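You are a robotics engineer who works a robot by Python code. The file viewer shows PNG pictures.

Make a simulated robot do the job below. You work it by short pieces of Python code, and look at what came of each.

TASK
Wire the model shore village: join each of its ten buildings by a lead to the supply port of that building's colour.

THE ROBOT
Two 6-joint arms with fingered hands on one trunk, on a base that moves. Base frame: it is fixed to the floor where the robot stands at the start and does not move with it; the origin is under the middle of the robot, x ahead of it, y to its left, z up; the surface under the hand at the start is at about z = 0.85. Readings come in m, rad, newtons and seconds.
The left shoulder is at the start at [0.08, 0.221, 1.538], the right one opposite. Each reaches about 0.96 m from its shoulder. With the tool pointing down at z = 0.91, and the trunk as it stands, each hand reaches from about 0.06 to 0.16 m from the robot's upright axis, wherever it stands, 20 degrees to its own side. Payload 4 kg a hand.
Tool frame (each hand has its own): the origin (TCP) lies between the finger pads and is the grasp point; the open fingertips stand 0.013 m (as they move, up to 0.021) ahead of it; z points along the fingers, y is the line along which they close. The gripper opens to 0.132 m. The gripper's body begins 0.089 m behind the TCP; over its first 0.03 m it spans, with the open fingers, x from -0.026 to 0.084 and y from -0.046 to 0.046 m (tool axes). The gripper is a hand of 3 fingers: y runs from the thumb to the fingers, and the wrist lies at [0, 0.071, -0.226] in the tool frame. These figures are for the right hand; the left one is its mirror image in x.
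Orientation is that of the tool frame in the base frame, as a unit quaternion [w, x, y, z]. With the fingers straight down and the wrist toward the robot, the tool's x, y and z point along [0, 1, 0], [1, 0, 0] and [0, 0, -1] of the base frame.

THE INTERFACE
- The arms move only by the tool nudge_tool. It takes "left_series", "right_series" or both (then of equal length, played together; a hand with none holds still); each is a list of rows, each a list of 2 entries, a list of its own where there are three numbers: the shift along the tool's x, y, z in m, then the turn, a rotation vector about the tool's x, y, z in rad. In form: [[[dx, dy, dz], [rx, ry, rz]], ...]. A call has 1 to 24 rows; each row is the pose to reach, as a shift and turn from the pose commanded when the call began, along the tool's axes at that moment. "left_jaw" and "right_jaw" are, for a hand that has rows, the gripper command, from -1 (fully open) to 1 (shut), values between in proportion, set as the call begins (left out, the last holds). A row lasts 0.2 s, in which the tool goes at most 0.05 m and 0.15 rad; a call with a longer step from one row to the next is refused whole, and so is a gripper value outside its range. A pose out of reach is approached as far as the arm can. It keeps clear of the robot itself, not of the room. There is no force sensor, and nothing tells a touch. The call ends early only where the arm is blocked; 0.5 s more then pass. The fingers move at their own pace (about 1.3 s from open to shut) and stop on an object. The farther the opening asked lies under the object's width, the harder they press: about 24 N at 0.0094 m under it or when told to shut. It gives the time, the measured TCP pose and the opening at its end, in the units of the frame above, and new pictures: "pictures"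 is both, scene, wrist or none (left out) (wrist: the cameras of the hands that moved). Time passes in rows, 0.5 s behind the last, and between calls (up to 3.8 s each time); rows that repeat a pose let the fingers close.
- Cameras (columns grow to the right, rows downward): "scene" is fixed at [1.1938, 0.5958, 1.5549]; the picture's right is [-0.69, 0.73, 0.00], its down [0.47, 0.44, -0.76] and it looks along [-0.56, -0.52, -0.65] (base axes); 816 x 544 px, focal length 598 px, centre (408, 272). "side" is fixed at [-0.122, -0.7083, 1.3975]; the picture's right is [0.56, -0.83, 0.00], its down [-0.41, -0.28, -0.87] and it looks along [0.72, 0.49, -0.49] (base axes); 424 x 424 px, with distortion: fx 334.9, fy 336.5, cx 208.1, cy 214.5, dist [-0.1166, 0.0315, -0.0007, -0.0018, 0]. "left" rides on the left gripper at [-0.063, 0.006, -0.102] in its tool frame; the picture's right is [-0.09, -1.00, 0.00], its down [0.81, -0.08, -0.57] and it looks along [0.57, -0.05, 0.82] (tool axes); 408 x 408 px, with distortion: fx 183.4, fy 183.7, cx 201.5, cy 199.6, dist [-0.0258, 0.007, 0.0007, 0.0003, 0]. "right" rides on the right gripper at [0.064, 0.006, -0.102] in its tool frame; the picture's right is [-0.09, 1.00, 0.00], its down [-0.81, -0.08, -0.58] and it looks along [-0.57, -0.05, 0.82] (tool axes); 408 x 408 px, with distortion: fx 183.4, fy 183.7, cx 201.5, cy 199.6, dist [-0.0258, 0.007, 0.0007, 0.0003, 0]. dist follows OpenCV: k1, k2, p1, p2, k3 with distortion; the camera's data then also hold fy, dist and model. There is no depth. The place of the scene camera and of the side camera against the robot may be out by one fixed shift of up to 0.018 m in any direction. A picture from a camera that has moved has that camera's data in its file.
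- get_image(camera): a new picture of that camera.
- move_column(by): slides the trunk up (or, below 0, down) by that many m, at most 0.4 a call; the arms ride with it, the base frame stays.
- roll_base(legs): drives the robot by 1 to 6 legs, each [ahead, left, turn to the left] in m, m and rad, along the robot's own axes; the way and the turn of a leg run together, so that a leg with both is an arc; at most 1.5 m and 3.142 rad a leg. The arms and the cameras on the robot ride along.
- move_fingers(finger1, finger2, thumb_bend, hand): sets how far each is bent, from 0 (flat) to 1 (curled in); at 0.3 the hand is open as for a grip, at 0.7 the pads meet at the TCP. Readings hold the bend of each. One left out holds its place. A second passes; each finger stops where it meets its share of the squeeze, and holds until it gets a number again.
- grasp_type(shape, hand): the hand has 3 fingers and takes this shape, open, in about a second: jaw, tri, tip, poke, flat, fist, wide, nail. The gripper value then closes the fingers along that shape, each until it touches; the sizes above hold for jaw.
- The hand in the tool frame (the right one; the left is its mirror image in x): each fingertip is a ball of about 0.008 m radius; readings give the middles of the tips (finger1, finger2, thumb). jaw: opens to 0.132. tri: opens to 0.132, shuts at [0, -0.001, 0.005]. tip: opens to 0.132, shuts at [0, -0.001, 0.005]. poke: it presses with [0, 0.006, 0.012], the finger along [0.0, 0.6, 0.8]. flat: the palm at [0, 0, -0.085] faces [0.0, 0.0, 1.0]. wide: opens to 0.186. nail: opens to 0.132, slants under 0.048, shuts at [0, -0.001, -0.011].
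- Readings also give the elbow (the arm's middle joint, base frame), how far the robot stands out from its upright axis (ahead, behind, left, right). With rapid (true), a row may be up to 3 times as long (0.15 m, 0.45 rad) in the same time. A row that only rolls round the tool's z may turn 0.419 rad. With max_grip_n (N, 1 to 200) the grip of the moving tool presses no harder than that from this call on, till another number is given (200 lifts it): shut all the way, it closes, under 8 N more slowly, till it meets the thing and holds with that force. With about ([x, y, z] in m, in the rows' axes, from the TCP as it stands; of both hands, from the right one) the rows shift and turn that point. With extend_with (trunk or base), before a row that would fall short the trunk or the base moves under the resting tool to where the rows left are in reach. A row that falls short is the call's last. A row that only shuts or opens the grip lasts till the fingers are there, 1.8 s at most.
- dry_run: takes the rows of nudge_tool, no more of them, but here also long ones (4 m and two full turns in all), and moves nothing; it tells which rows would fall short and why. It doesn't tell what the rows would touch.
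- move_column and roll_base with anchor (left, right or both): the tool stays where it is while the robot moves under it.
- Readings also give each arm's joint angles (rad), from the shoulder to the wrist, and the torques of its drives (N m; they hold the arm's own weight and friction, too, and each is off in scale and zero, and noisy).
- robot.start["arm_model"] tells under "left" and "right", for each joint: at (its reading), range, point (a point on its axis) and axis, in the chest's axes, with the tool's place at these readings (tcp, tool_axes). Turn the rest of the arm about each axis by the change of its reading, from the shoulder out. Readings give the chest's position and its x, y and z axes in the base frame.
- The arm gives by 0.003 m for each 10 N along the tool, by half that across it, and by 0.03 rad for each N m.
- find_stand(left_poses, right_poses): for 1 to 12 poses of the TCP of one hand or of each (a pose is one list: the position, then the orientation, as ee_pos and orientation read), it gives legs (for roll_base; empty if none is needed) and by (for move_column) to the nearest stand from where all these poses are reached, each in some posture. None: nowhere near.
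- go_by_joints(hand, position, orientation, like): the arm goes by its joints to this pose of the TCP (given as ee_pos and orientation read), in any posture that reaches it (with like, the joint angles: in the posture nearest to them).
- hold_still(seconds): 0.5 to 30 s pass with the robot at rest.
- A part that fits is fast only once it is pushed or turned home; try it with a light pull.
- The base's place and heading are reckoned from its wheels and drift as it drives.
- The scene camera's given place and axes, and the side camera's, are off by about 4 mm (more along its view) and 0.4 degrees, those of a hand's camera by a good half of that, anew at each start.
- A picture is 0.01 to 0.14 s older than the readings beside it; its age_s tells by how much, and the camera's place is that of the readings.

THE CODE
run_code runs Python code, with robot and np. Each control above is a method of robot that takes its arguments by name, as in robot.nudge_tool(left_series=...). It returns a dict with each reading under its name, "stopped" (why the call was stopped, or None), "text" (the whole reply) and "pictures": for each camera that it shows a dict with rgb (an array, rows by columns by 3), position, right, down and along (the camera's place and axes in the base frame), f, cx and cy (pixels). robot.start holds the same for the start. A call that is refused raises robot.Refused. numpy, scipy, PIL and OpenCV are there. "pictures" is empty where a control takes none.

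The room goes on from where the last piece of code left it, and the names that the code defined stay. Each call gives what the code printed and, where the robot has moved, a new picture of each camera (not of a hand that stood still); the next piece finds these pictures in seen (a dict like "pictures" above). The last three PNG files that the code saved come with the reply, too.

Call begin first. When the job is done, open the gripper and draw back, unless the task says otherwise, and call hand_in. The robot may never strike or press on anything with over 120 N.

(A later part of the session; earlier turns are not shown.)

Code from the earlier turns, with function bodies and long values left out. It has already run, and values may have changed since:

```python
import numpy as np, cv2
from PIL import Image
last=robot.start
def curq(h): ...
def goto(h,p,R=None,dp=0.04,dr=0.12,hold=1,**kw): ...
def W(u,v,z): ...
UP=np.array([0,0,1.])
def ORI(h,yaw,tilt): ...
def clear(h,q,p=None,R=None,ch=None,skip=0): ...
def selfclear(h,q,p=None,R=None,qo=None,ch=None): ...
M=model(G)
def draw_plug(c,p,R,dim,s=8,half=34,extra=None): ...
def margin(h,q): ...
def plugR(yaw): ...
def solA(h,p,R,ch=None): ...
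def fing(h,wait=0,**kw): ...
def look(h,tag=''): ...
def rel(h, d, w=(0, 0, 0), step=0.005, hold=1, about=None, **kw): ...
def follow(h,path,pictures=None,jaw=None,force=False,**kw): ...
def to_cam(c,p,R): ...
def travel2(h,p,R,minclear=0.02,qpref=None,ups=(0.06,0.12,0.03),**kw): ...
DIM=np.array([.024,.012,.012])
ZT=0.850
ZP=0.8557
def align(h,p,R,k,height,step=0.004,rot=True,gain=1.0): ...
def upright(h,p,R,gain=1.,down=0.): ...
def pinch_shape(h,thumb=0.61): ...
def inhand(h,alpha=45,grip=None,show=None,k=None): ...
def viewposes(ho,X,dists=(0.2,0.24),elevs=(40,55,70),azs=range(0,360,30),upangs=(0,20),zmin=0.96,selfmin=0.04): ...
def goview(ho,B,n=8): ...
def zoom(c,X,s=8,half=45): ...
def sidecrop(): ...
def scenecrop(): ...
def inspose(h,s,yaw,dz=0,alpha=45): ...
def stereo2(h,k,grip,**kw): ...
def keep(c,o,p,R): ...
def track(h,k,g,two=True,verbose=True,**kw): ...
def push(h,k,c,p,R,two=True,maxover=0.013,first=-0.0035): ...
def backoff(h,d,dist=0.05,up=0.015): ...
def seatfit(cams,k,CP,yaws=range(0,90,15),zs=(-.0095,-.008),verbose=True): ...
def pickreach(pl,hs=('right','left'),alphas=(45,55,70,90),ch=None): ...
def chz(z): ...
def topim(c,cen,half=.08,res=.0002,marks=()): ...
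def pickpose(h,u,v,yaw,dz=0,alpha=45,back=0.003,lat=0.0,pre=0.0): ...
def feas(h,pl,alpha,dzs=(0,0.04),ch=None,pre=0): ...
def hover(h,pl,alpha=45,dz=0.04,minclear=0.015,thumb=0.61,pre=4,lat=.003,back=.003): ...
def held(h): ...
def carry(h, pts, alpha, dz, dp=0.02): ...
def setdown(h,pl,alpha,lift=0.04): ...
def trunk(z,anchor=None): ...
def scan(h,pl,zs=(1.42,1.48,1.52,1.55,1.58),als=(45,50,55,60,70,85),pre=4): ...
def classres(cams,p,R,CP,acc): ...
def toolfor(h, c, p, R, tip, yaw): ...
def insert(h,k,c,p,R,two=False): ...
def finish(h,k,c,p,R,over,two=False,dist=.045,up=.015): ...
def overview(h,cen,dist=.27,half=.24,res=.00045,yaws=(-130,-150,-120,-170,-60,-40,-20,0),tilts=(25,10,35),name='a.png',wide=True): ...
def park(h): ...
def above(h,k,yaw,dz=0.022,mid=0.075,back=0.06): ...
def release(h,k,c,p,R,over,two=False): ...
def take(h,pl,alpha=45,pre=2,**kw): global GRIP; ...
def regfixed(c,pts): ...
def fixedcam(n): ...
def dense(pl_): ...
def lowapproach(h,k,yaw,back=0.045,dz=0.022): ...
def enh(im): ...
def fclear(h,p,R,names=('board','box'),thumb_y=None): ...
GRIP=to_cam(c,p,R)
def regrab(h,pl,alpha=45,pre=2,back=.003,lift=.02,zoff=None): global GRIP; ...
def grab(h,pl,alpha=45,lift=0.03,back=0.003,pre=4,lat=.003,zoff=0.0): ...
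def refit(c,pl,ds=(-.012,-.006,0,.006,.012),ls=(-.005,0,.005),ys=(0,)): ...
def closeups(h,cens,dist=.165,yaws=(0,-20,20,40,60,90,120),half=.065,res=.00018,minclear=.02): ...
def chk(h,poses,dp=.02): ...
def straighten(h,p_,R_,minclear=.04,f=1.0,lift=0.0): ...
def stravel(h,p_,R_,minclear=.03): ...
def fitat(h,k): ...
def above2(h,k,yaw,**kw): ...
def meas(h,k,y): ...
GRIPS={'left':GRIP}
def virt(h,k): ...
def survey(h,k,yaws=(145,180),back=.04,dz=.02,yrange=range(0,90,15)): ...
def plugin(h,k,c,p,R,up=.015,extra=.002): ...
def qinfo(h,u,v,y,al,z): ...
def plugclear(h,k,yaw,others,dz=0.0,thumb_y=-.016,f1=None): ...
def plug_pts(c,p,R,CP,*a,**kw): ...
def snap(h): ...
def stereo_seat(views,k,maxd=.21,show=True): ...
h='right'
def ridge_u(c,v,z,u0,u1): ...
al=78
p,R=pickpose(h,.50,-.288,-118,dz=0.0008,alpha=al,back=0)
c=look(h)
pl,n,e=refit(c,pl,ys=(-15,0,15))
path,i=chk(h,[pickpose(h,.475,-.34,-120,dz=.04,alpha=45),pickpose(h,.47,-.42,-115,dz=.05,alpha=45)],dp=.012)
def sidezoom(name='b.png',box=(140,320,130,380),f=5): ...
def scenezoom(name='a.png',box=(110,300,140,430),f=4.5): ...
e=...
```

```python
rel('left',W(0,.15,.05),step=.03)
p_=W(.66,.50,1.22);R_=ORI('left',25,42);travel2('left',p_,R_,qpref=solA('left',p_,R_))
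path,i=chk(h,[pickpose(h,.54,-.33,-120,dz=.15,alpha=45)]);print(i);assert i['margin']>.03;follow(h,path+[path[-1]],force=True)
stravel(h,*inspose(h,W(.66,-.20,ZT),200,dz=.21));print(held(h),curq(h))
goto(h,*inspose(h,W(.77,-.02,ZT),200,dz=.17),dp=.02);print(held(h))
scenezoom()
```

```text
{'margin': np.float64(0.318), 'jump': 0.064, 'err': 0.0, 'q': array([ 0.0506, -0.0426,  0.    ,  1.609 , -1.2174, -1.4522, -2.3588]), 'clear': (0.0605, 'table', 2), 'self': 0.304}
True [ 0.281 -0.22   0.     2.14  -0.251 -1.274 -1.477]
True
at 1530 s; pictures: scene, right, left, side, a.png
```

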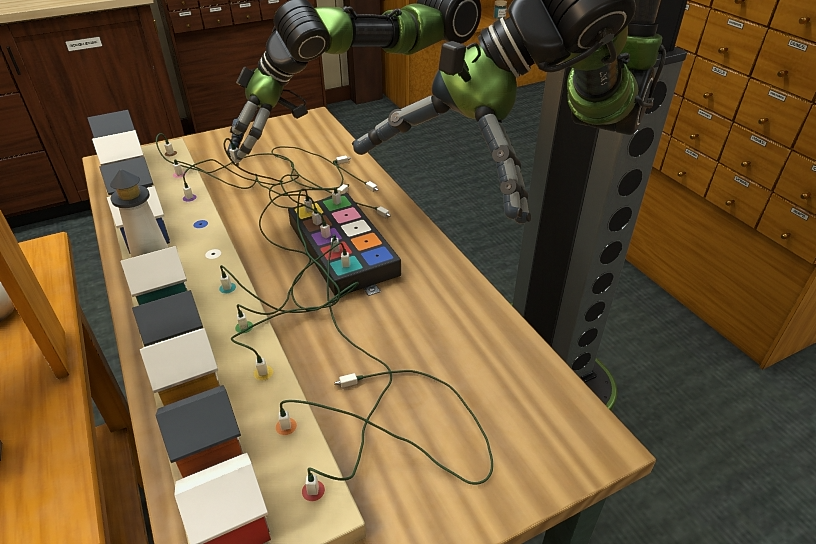

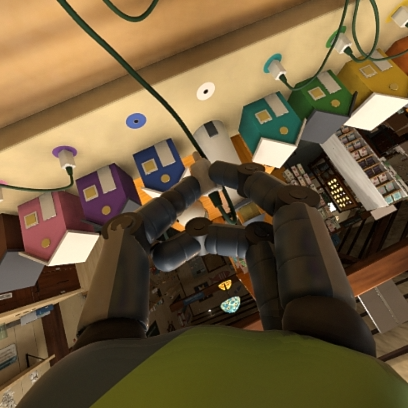

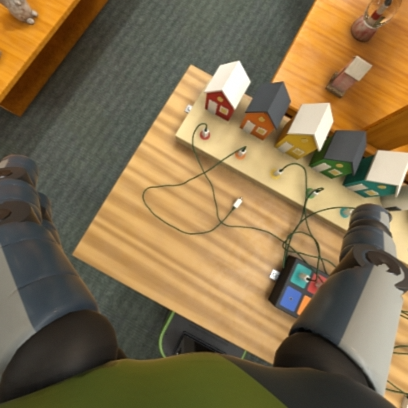

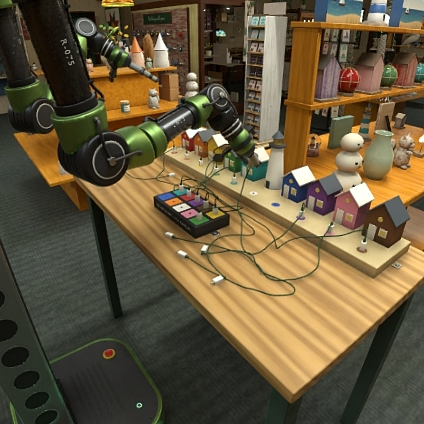

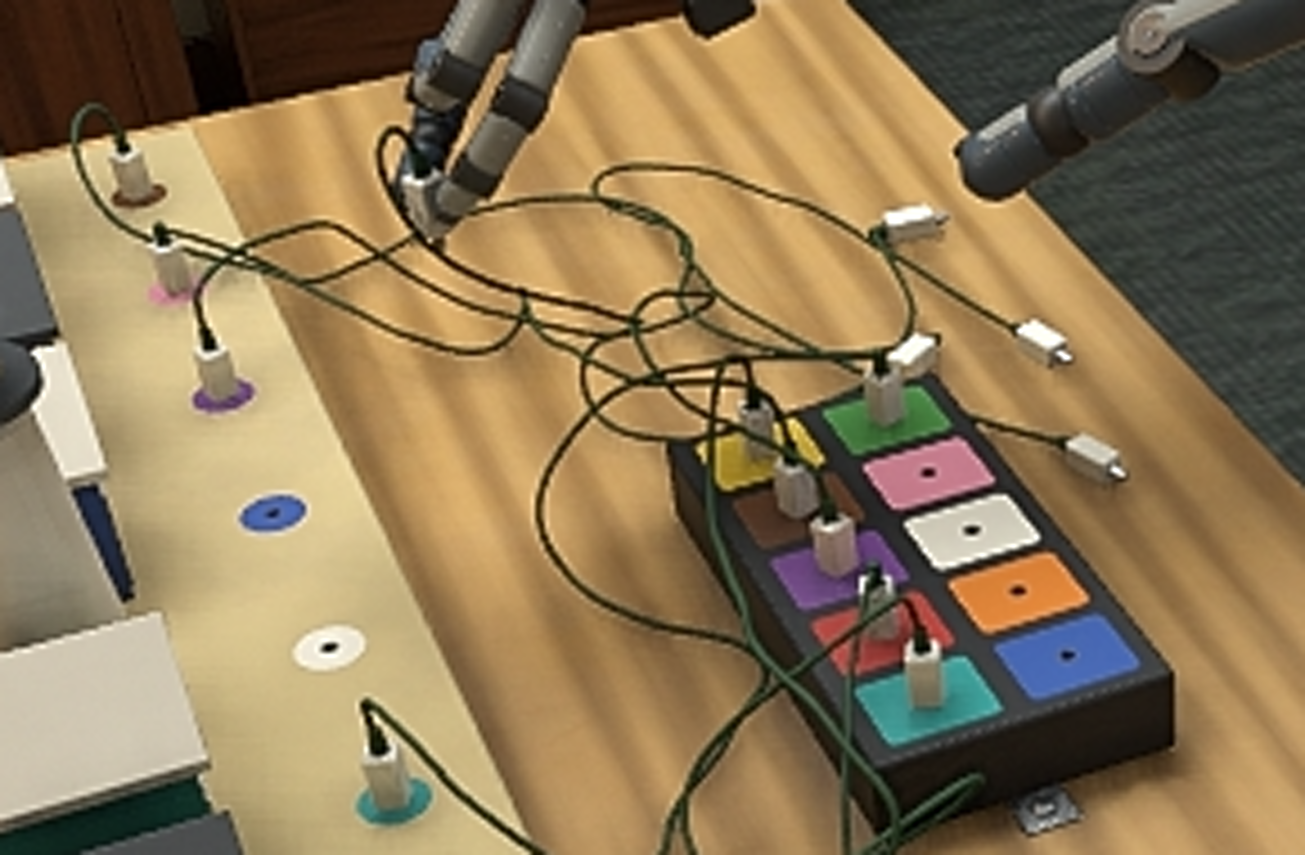

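```python
trunk(1.47,h);k='Bwhite';yaw=200
p_,R_=inspose(h,M[k],yaw,dz=0);q=solA(h,p_,R_);print(margin(h,q),clear(h,q,p_,R_,skip=3),fclear(h,p_,R_,names=('light','houses')))
goto(h,*inspose(h,M[k]+W(-.02,-.0,0),yaw,dz=.08),dp=.015)
goto(h,*inspose(h,M[k]+W(-.003,-.003,0),yaw,dz=.025),dp=.01);print(held(h))
c,p,R,inf=fitat(h,k);scenezoom('b.png')
```

```text
0.8040784287992675 (0.0239, 'board', 5) {'light': (0.0354, 6), 'houses': (0.0354, 6)}
True
inhand [ 0.0005  0.0001 -0.0002  0.0007 -0.0209  0.0042] score 0.84 [100] tilt [-2.8857  1.3193]
tip [-1.5399  0.8554 17.111 ] from pick fit [-1.313   1.1406 17.705 ] [-1.9131  2.062 ]
at 1537 s; pictures: scene, right, left, side, a.png, b.png
```

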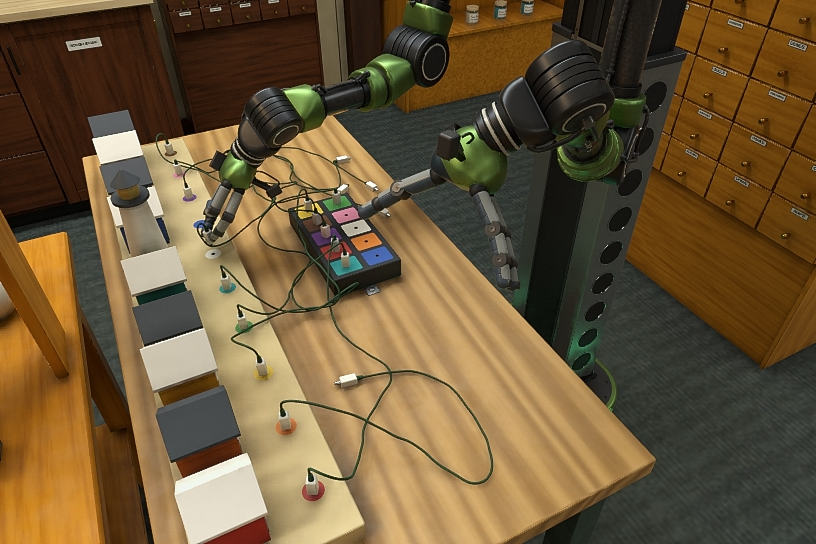

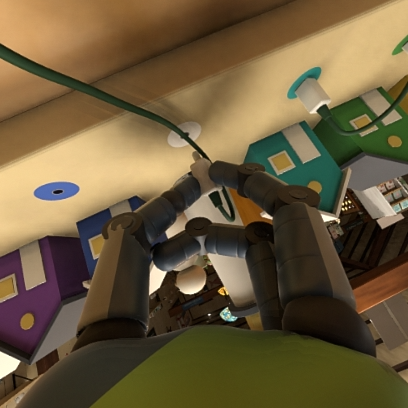

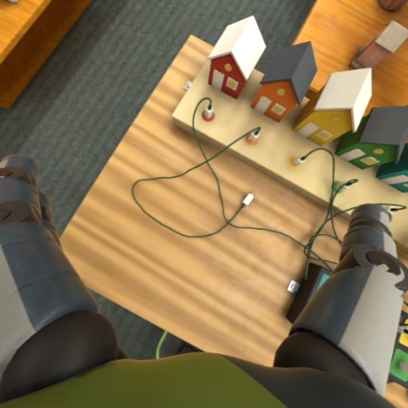

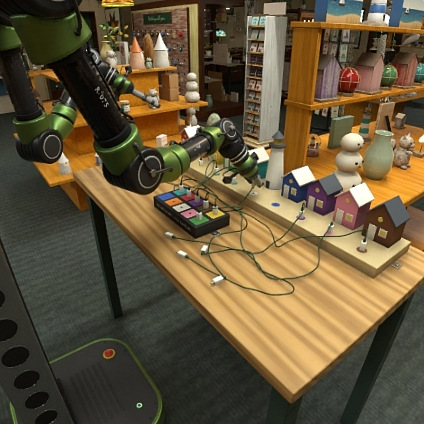

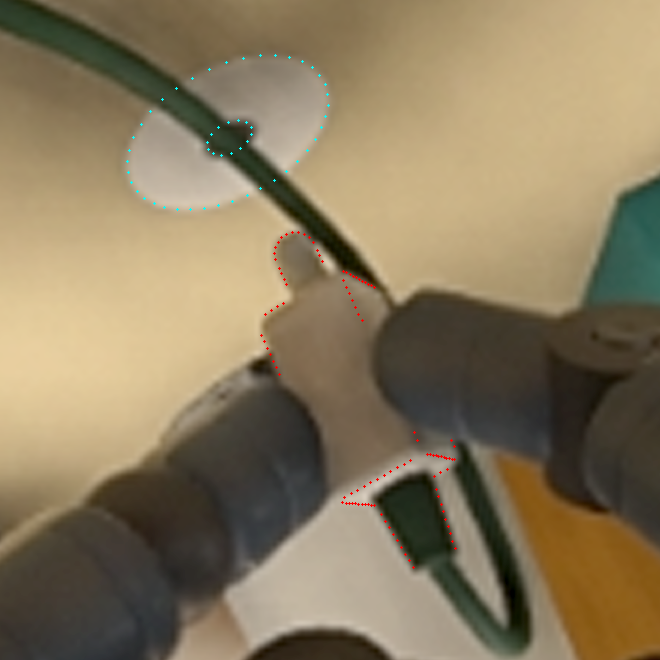

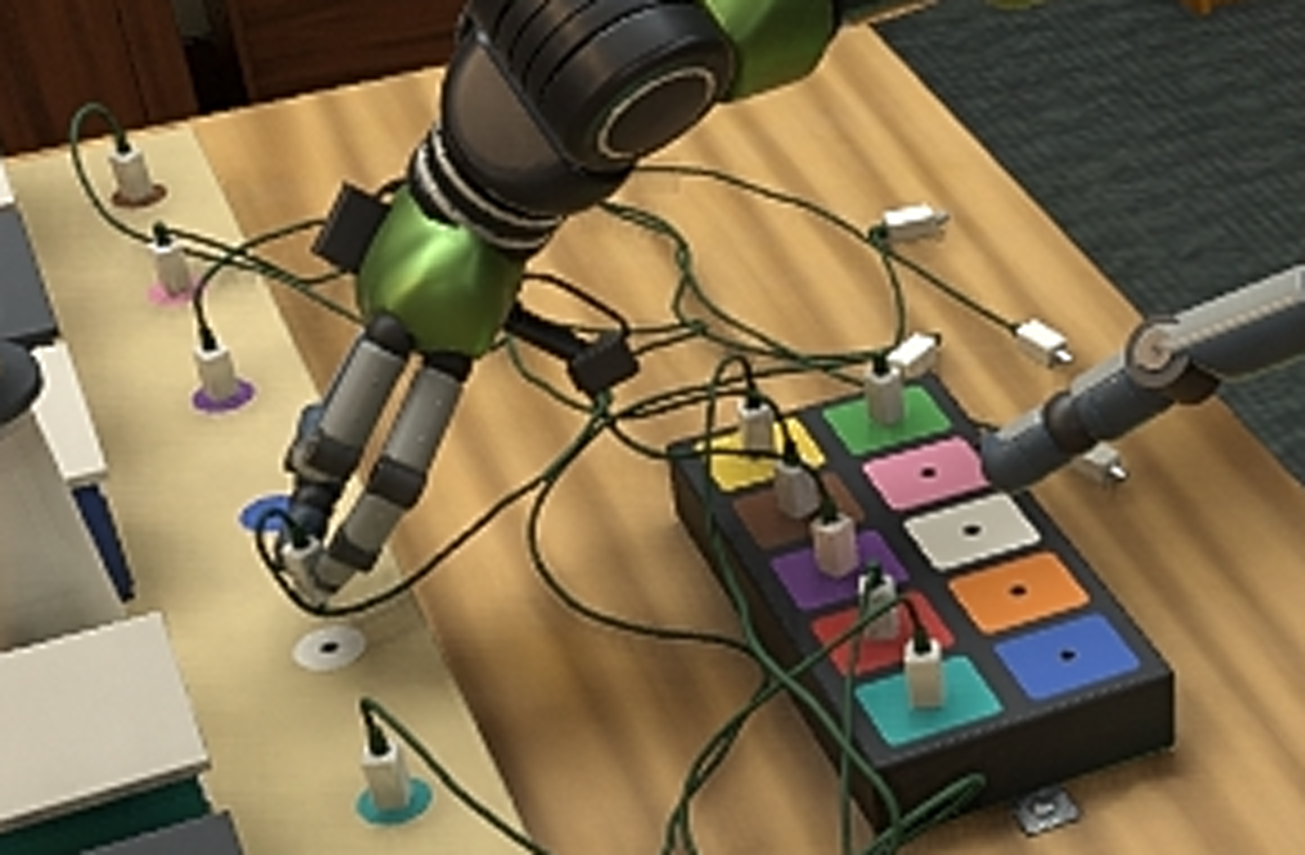

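```python
path,i=chk(h,[inspose(h,W(.79,.03,ZT),200,dz=.17),inspose(h,W(.78,.07,ZT),150,dz=.18)]);print(i)
if i['margin']<.03:
    path,i=chk(h,[inspose(h,W(.79,.03,ZT),200,dz=.17),inspose(h,W(.78,.07,ZT),170,dz=.17)]);print(i)
assert i['margin']>.03 and i['self']>.012 and i['clear'][0]>.02
follow(h,path+[path[-1]],force=True);print(held(h));scenezoom('b.png')
```

```text
{'margin': -0.163, 'jump': 0.109, 'err': 0.0, 'q': array([-0.5777,  0.4946,  0.    ,  1.4115, -0.7214, -2.1703, -0.087 ]), 'clear': (0.0472, 'board', 2), 'self': 0.164}
{'margin': 0.041, 'jump': 0.1, 'err': 0.0, 'q': array([-0.5495,  0.3579,  0.    ,  1.5959, -0.7481, -1.9663, -0.4202]), 'clear': (0.0472, 'board', 2), 'self': 0.199}
True
at 1540 s; pictures: scene, right, side, b.png
```

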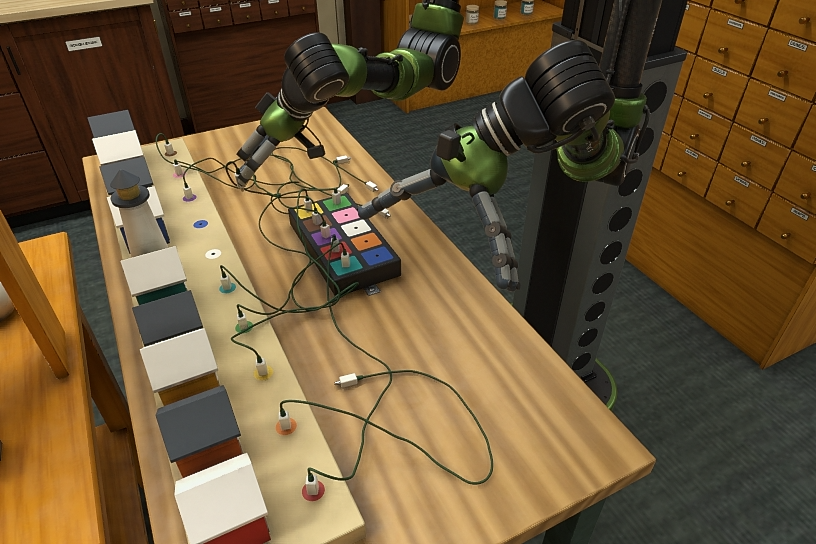

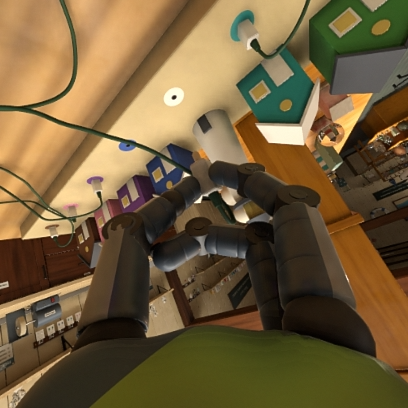

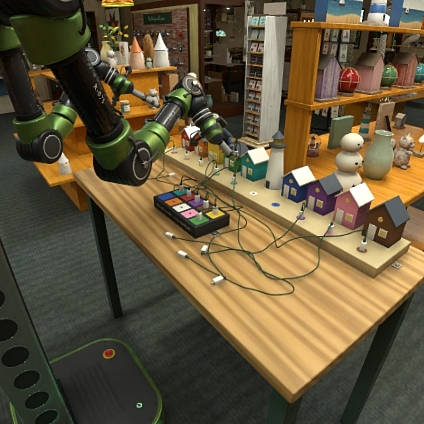

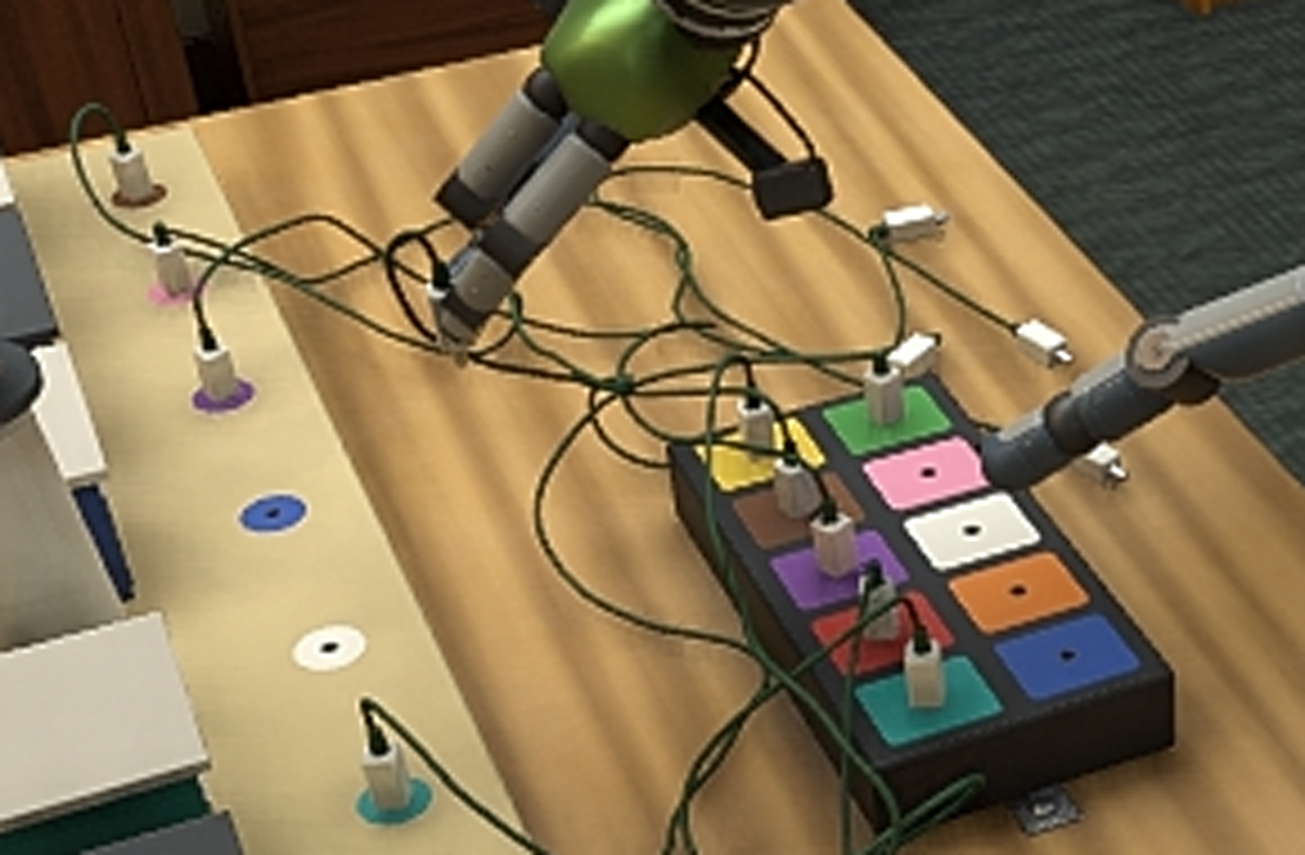

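```python
yaw=172
path,i=chk(h,[inspose(h,M[k]+W(-.02,.015,0),yaw,dz=.07),inspose(h,M[k]+W(-.002,-.002,0),yaw,dz=.022)],dp=.012);print(i);assert i['margin']>.03
follow(h,path+[path[-1]]*2,force=True);print(held(h))
c,p,R,inf=fitat(h,k);scenezoom('b.png')
```

```text
{'margin': 0.068, 'jump': 0.051, 'err': 0.0, 'q': array([-0.4367,  0.4793,  0.    ,  1.0752, -0.6892, -1.5692, -0.2657]), 'clear': (0.0276, 'board', 2), 'self': 0.193}
True
inhand [ 0.0005 -0.     -0.0002  0.0358 -0.0199  0.0065] score 0.82 [105] tilt [-1.545   2.3928]
tip [ 2.3126 -0.2284 13.5131] from pick fit [ 2.5781 -0.0642 14.0154] [-0.3851  2.6981]
at 1543 s; pictures: scene, right, side, a.png, b.png
```

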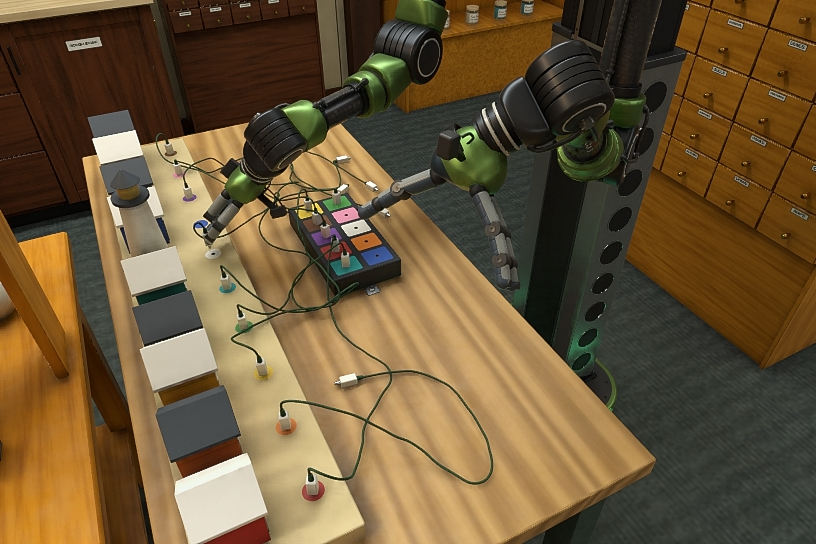

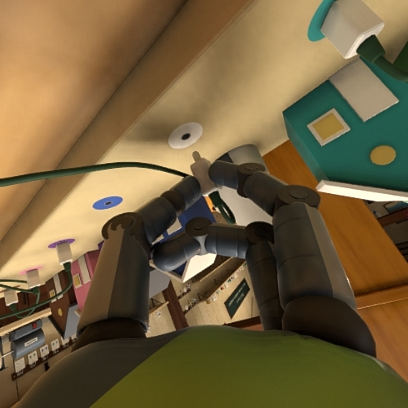

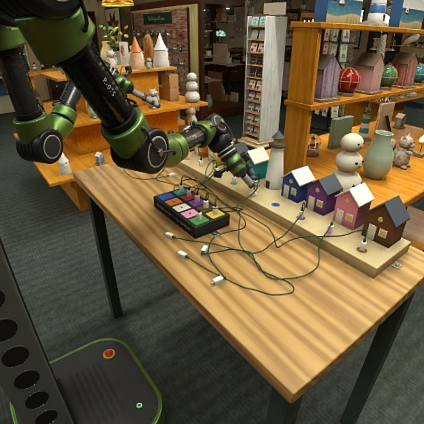

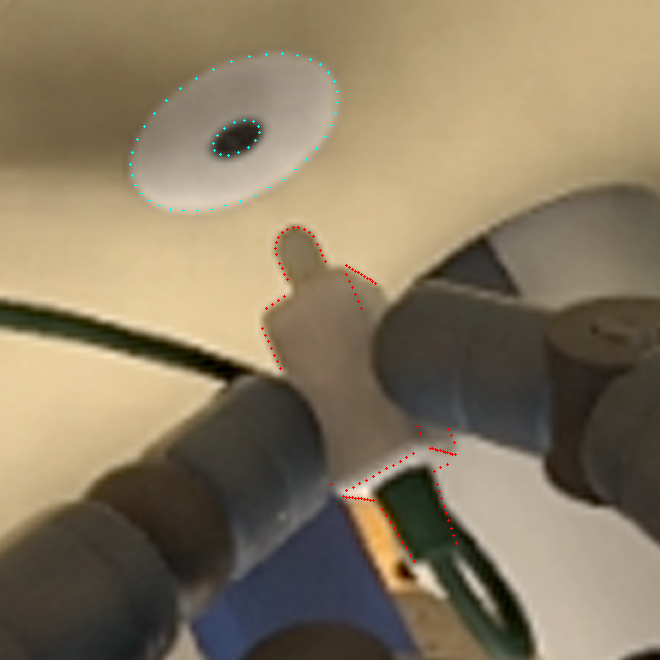

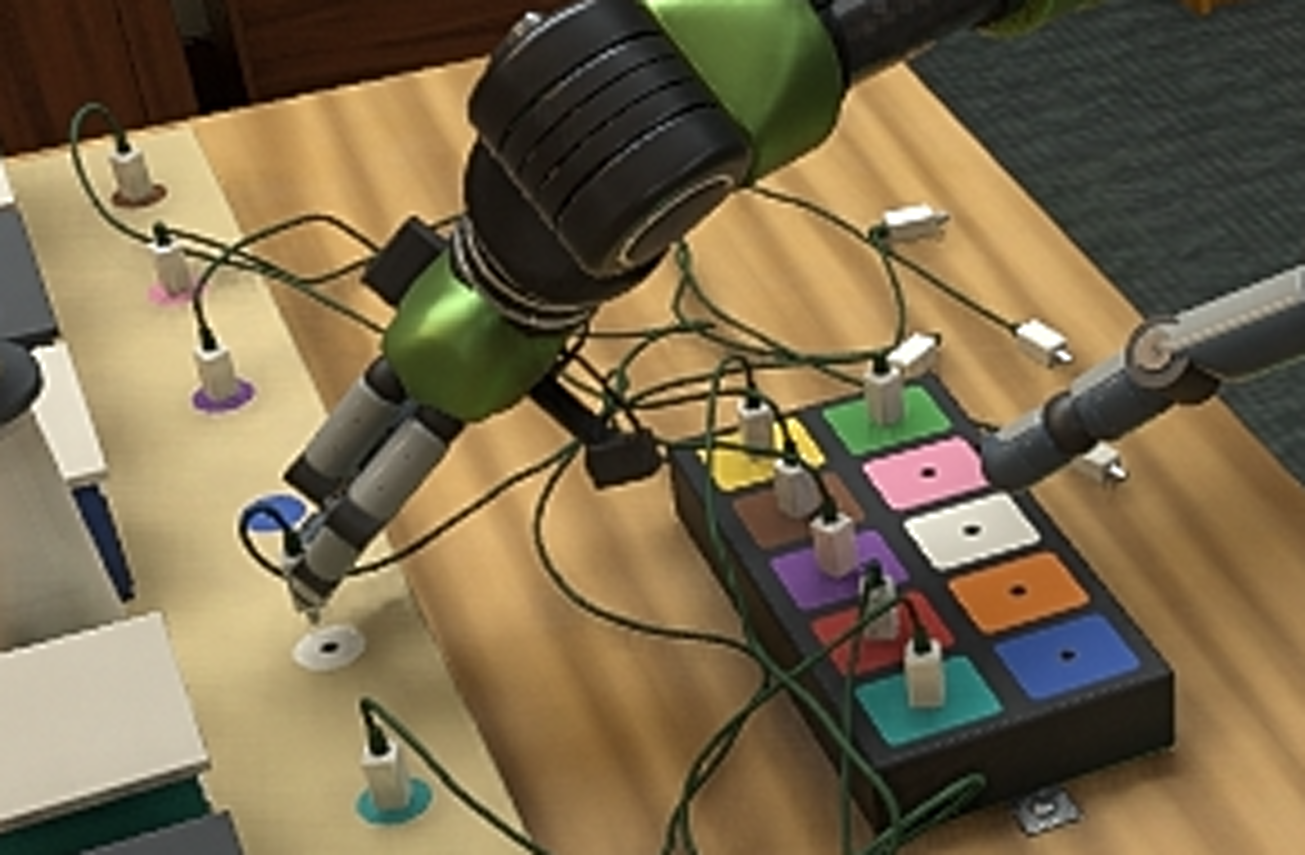

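```python
ok,c,p,R,over=plugin(h,k,c,p,R)
```

```text
tip [0.29 0.44 6.  ] tilt [-0.2  0.4] dx [-0.1 -0.   0.   0.3 -0.3 -0.2] rms 0.30 tq [18.29  5.43 -1.14  0.42]
tip [-0.2  -0.16  2.06] tilt [-0.4  0.6] dx [ 0.1  0.  -0.  -0.  -0.3 -0.2] rms 0.29 tq [19.58  5.3  -0.91  0.47]
tip [ 0.27  0.05 -1.9 ] tilt [ 0.2 -0.7] dx [-0.3 -0.1  0.   0.1  0.6  1.3] rms 0.33 tq [18.74  5.09 -0.5   0.51]
tip [ 0.27  0.1  -2.57] tilt [ 1.1 -0.9] dx [-0.3 -0.2  0.1 -0.1  0.8  0.1] rms 0.35 tq [16.67  3.47 -0.36  0.4 ]
tip [ 0.09  0.04 -4.35] tilt [ 1. -1.] dx [-0.3 -0.5  0.   0.8 -0.2  0.2] rms 0.38 tq [15.41  3.31  0.03  0.32]
tip [ 0.53  0.14 -5.48] tilt [ 0.4 -2.5] dx [-0.6 -0.7  0.1  1.3 -0.4  1.5] rms 0.29 tq [13.26  2.22  0.38  0.2 ]
tip [ 0.35 -0.05 -9.26] tilt [ 0.1 -1.9] dx [ 0.1  0.   0.  -0.5 -0.3 -0.5] rms 0.36 tq [14.12  2.6   0.07  0.3 ]
seated 6.2
tip [ 0.27  0.28 -9.31] tilt [ 0.5 -1.1] dx [-0.5  0.   0.1 -0.9  0.1 -0.8] rms 0.32 tq [13.32  1.46  0.31  0.44]
Bwhite tip [-0.26  0.37 -9.23] tilt [ 0.3 -0.6] score 0.73 [-9.2, -9.3, -9.1, -9.1]
[0.8527 0.0436 0.9048] f1 [0.8598 0.0682 0.9017] [0.0112 0.0226 0.0051] [ 1.61 19.    5.14 -0.91  0.38  0.11]
Bwhite tip [ -0.34  -0.92 -10.15] tilt [-1.7 -0.8] score 0.85 [-10.2, -10.2, -9.8, -8.8]
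at 1554 s; pictures: scene, right, side, a.png, b.png
```

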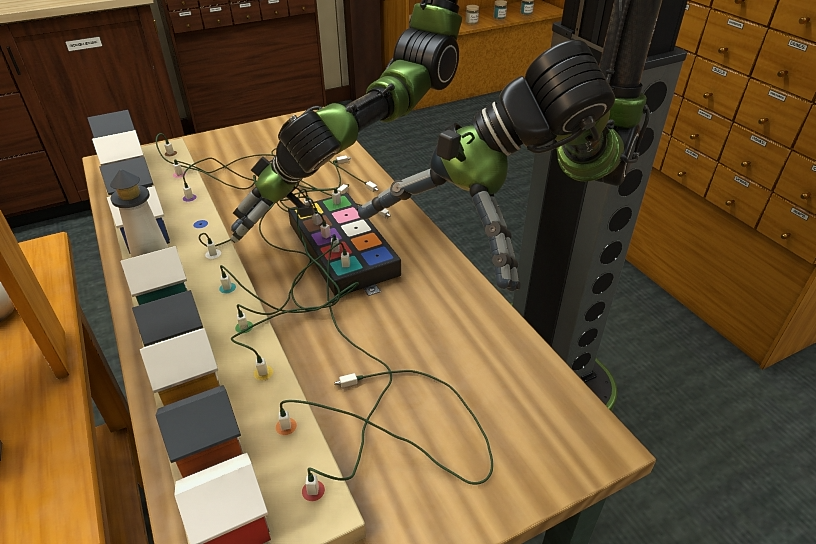

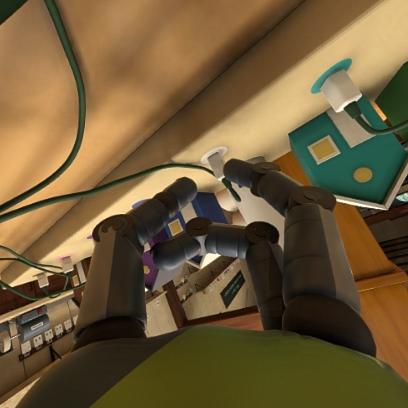

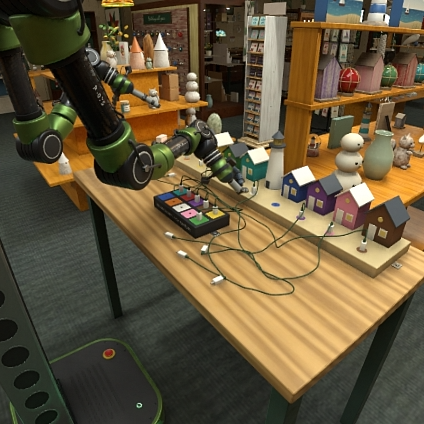

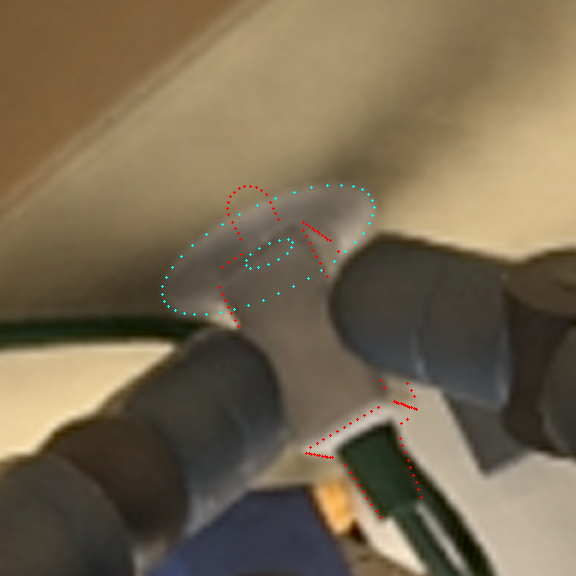

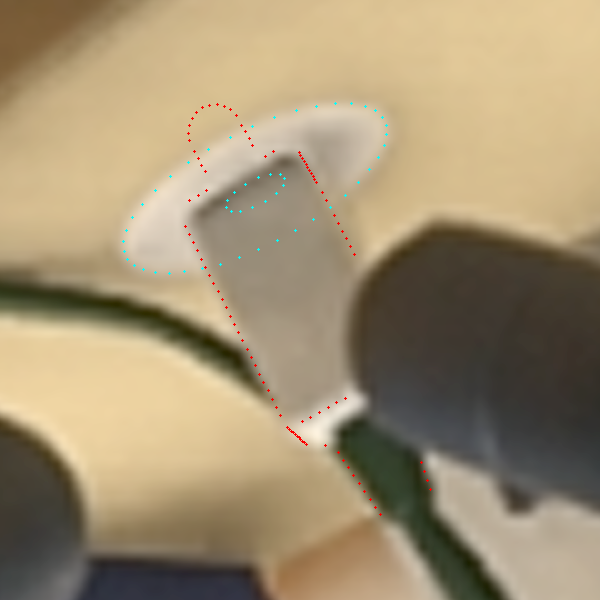

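```python
rel(h,UP*.05+W(0,-.01,0),step=.015);trunk(1.56);rel(h,W(-.08,-.12,0),step=.03)
c,f=overview(h,(.60,-.12),dist=.27,half=.21,res=.0004,name='b.png',yaws=(-130,-150,-120,-100))
Image.fromarray(enh(topim(c,(.62,-.14),.14,.00028))).save('a.png')
```

```text
[[  0.5033  -0.2118 177.8425]
 [  0.5513  -0.0885  34.9171]
 [  0.4897  -0.0722 106.866 ]
 [  0.5092   0.0293 110.2126]]
at 1563 s; pictures: scene, right, left, side, b.png, a.png
```

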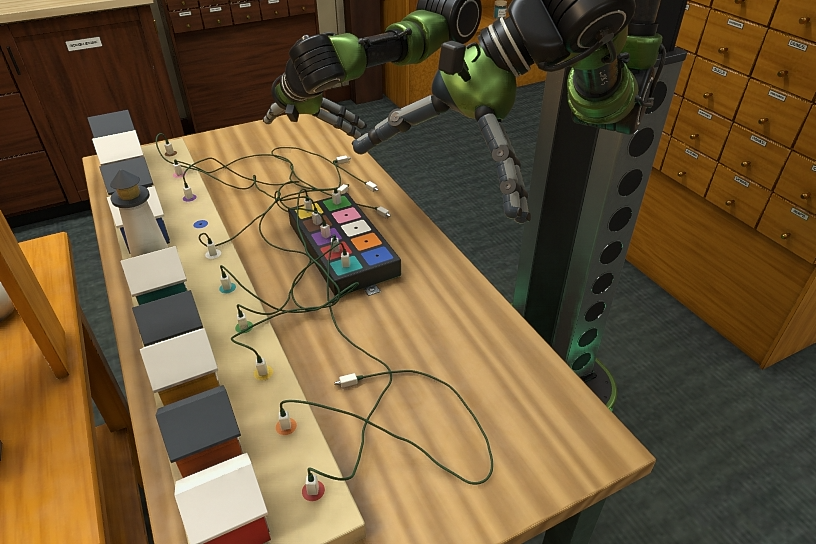

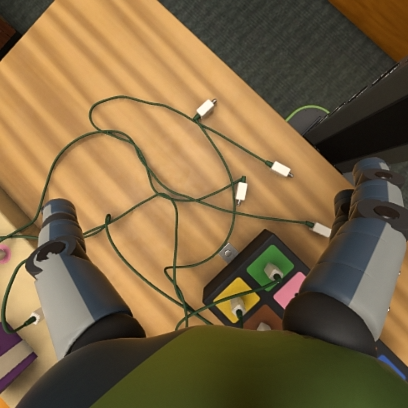

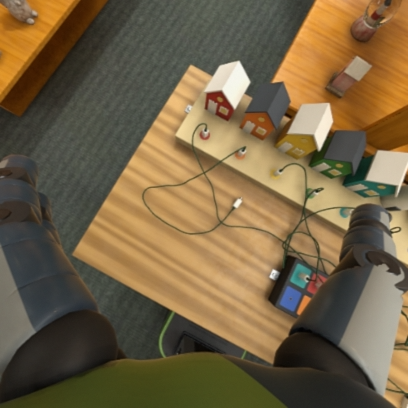

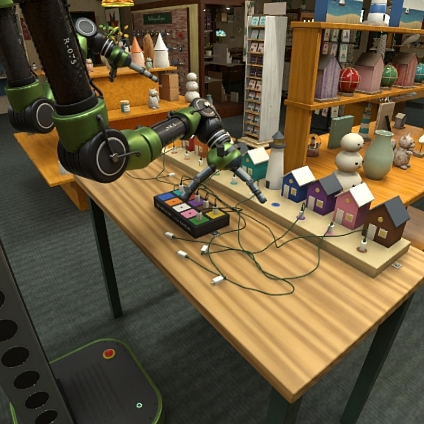

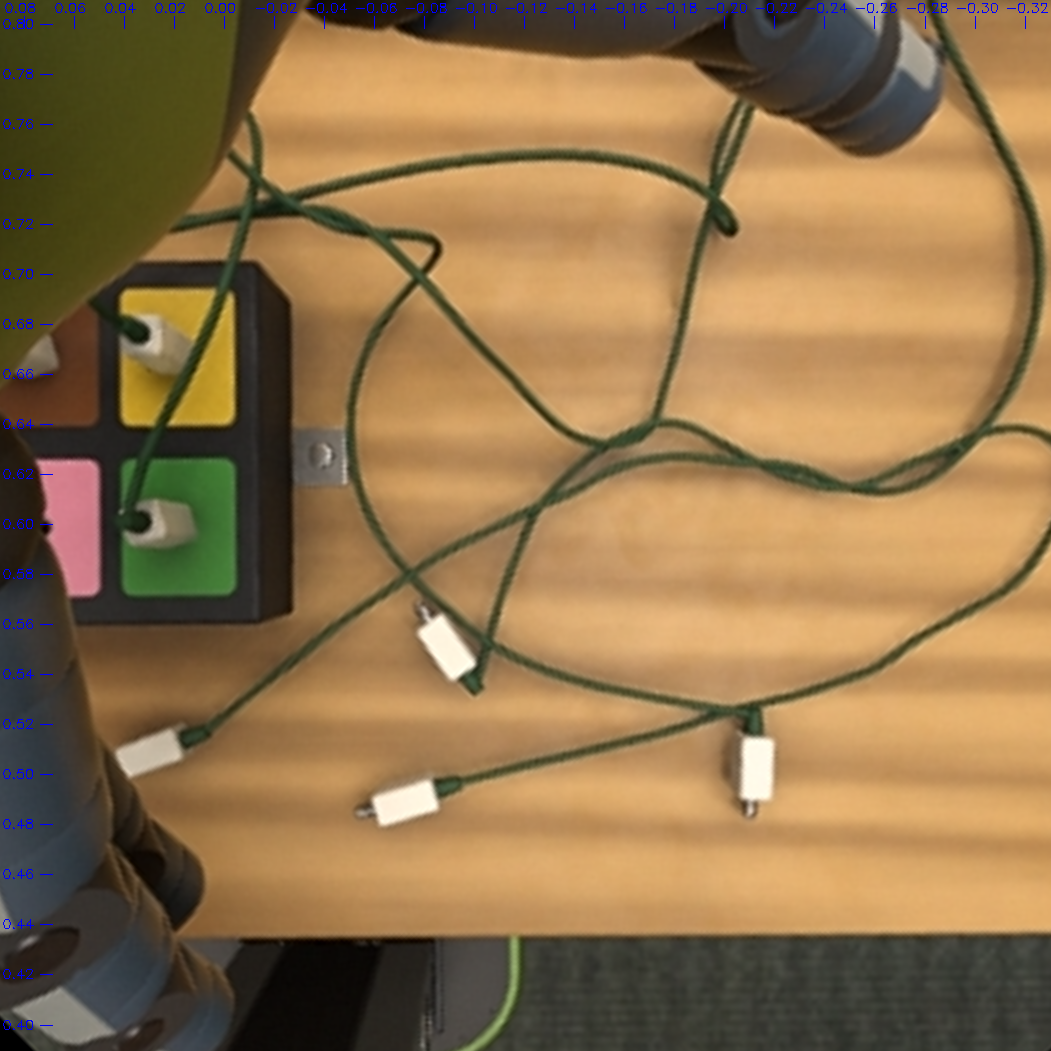

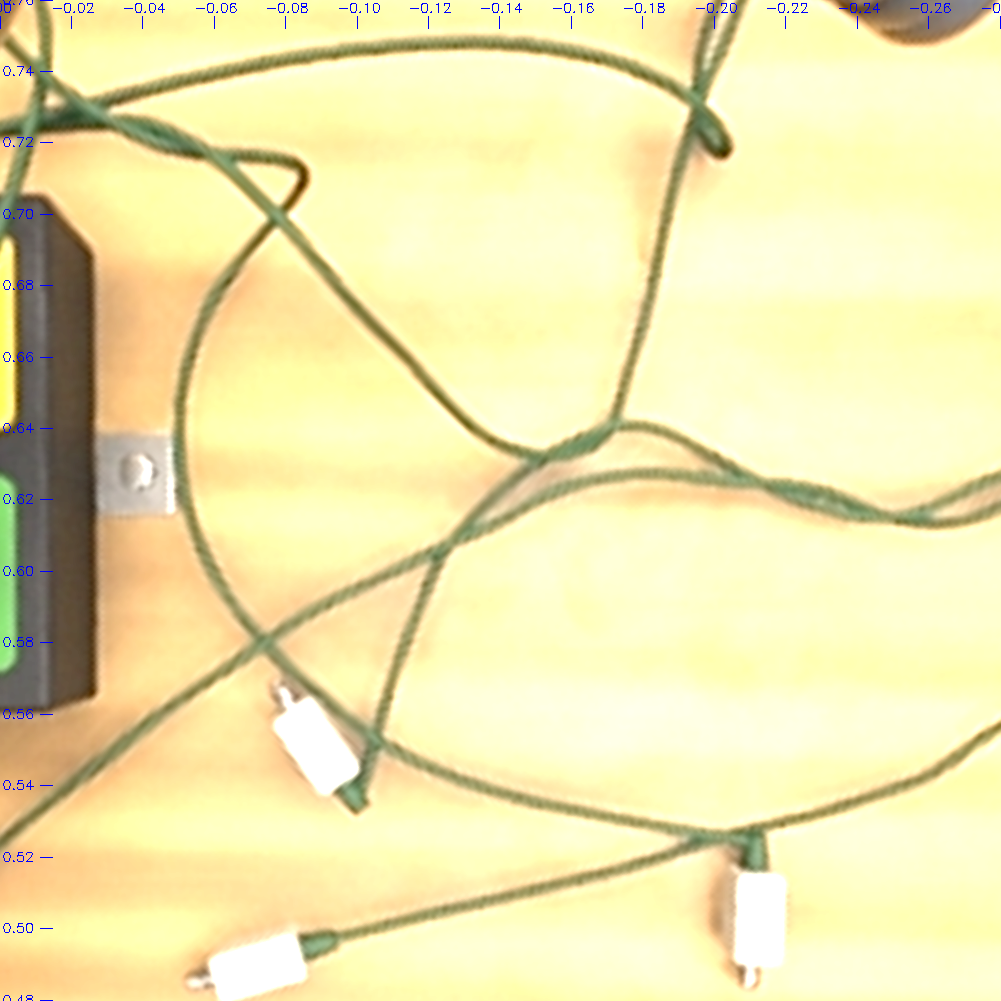

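```python
p_=W(.66,-.36,1.22);R_=ORI('right',-25,42);travel2('right',p_,R_,qpref=solA('right',p_,R_))
h='left';pl=(.5092,.0293,110.2)
scan(h,pl,zs=(1.45,1.5,1.56),als=(60,70,80,90),pre=0)
for t in [(.495,.10,65),(.495,.10,75),(.495,.13,70)]: print(t);scan(h,t,zs=(1.5,1.56),als=(45,70,80,90),pre=2)
pinch_shape(h,.63)
for al in (70,85): print(fclear(h,*pickpose(h,*pl,alpha=al,lat=.0025,back=0)),fclear(h,*pickpose(h,.495,.10,68,alpha=al,lat=.0025,back=0)))
```

```text
1.45 [-0.1, -0.06, 0.01, 0.1]
1.5 [0.02, 0.05, 0.11, 0.21]
1.56 [-9.0, 0.21, 0.26, 0.35]
(0.495, 0.1, 65)
1.5 [0.37, 0.54, 0.46, 0.59]
1.56 [0.44, 0.66, 0.43, 0.5]
(0.495, 0.1, 75)
1.5 [0.26, 0.42, 0.52, 0.51]
1.56 [0.34, 0.54, 0.65, 0.42]
(0.495, 0.13, 70)
1.5 [0.33, 0.4, 0.58, 0.64]
1.56 [0.4, 0.63, 0.48, 0.61]
{'board': (0.2482, 8), 'box': (0.0075, 8)} {'board': (0.2638, 8), 'box': (0.0208, 8)}
{'board': (0.2522, 8), 'box': (0.01, 8)} {'board': (0.2592, 8), 'box': (0.0162, 8)}
at 1579 s; pictures: scene, right, left, side
```

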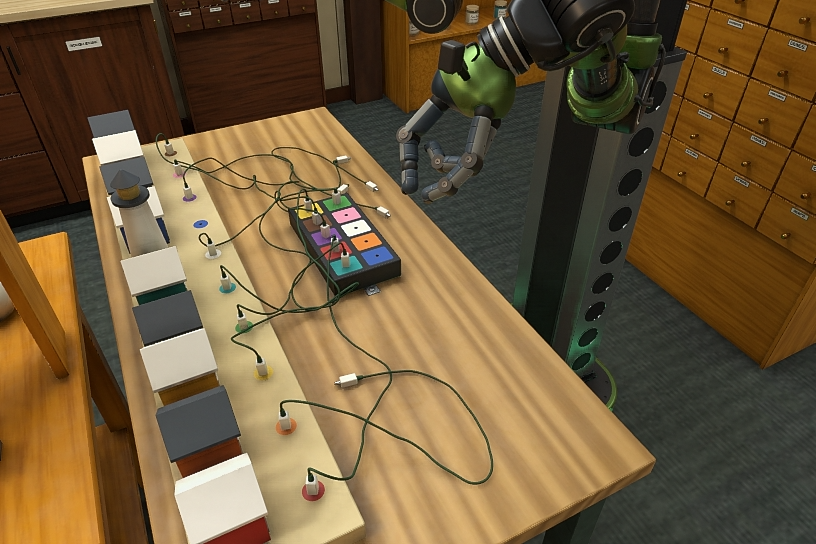

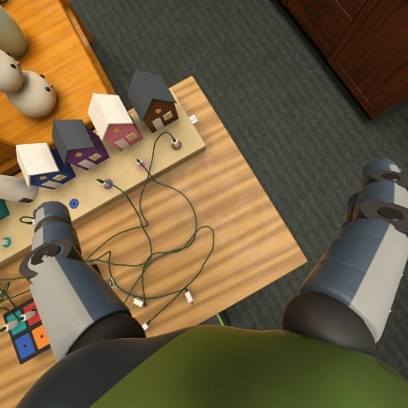

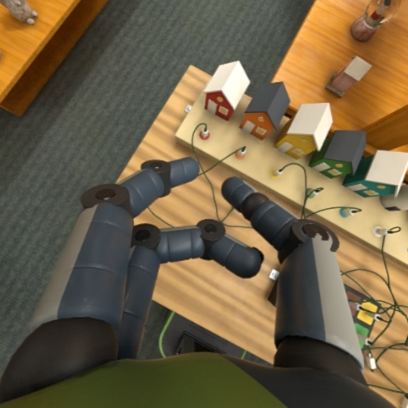

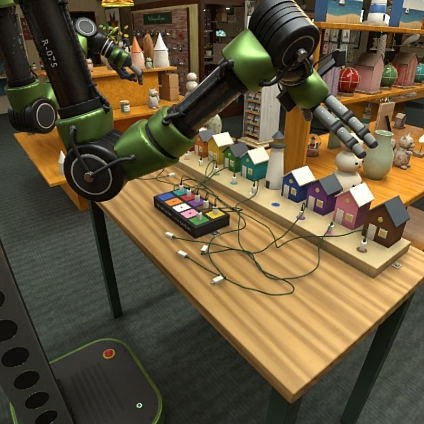

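```python
al=80
p_,R_=pickpose(h,*pl,dz=.10,alpha=al);travel2(h,p_,R_,minclear=.04,qpref=solA(h,p_,R_));print(curq(h),selfclear(h,curq(h)))
pl,n,e,im=hover(h,pl,alpha=al,thumb=.63,pre=0,lat=.0025,back=0,minclear=.005);Image.fromarray(im).save('c.png')
grab(h,pl,alpha=al,lift=.02,back=0,pre=0,lat=.0025);assert held(h)
carry(h,[(.495,.09,68,.02)],al,.02)
p,R=pickpose(h,.495,.09,68,dz=0.0012,alpha=al,back=0);goto(h,p,R,dp=.006)
fing(h,finger1=0.65,thumb_bend=0.625);rel(h,UP*.045,step=.01)
pl=(.495,.09,72);pinch_shape(h,.61)
path,i=chk(h,[pickpose(h,*pl,dz=.055,alpha=46,lat=.008)]);print(i);assert i['margin']>.03 and i['self']>.012;follow(h,path+[path[-1]],force=True)
c=look(h);pl,n,e=refit(c,pl,ys=(-15,0,15));print(pl,n,e);Image.fromarray(draw_plug(c,W(pl[0],pl[1],ZP),plugR(pl[2]),DIM,5,60)).save('a.png')
```

```text
[-0.984  0.225  0.     1.389 -0.724 -1.904 -1.527] 0.082
near fit [  0.5085   0.029  110.7376] 14 0.19
fit doubt [  0.5078   0.0283 110.    ] 5 0.08755608692162471
last move [ 2.4  2.  -3.3] cam-tcp [-0.6  0.  -0.5]
grip [-0.012, 0.0062, 0.0033] [-0.0002, -0.0142, 0.0069] 0.0095
{'margin': 0.315, 'jump': 0.132, 'err': 0.0, 'q': array([-1.2082,  0.2008,  0.    ,  1.0392, -1.1319, -1.6922, -1.8982]), 'clear': (0.0361, 'box', 2), 'self': 0.044}
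[  0.4994   0.0865 110.1481] 38 0.20923520307386387
at 1608 s; pictures: scene, left, side, c.png, a.png
```

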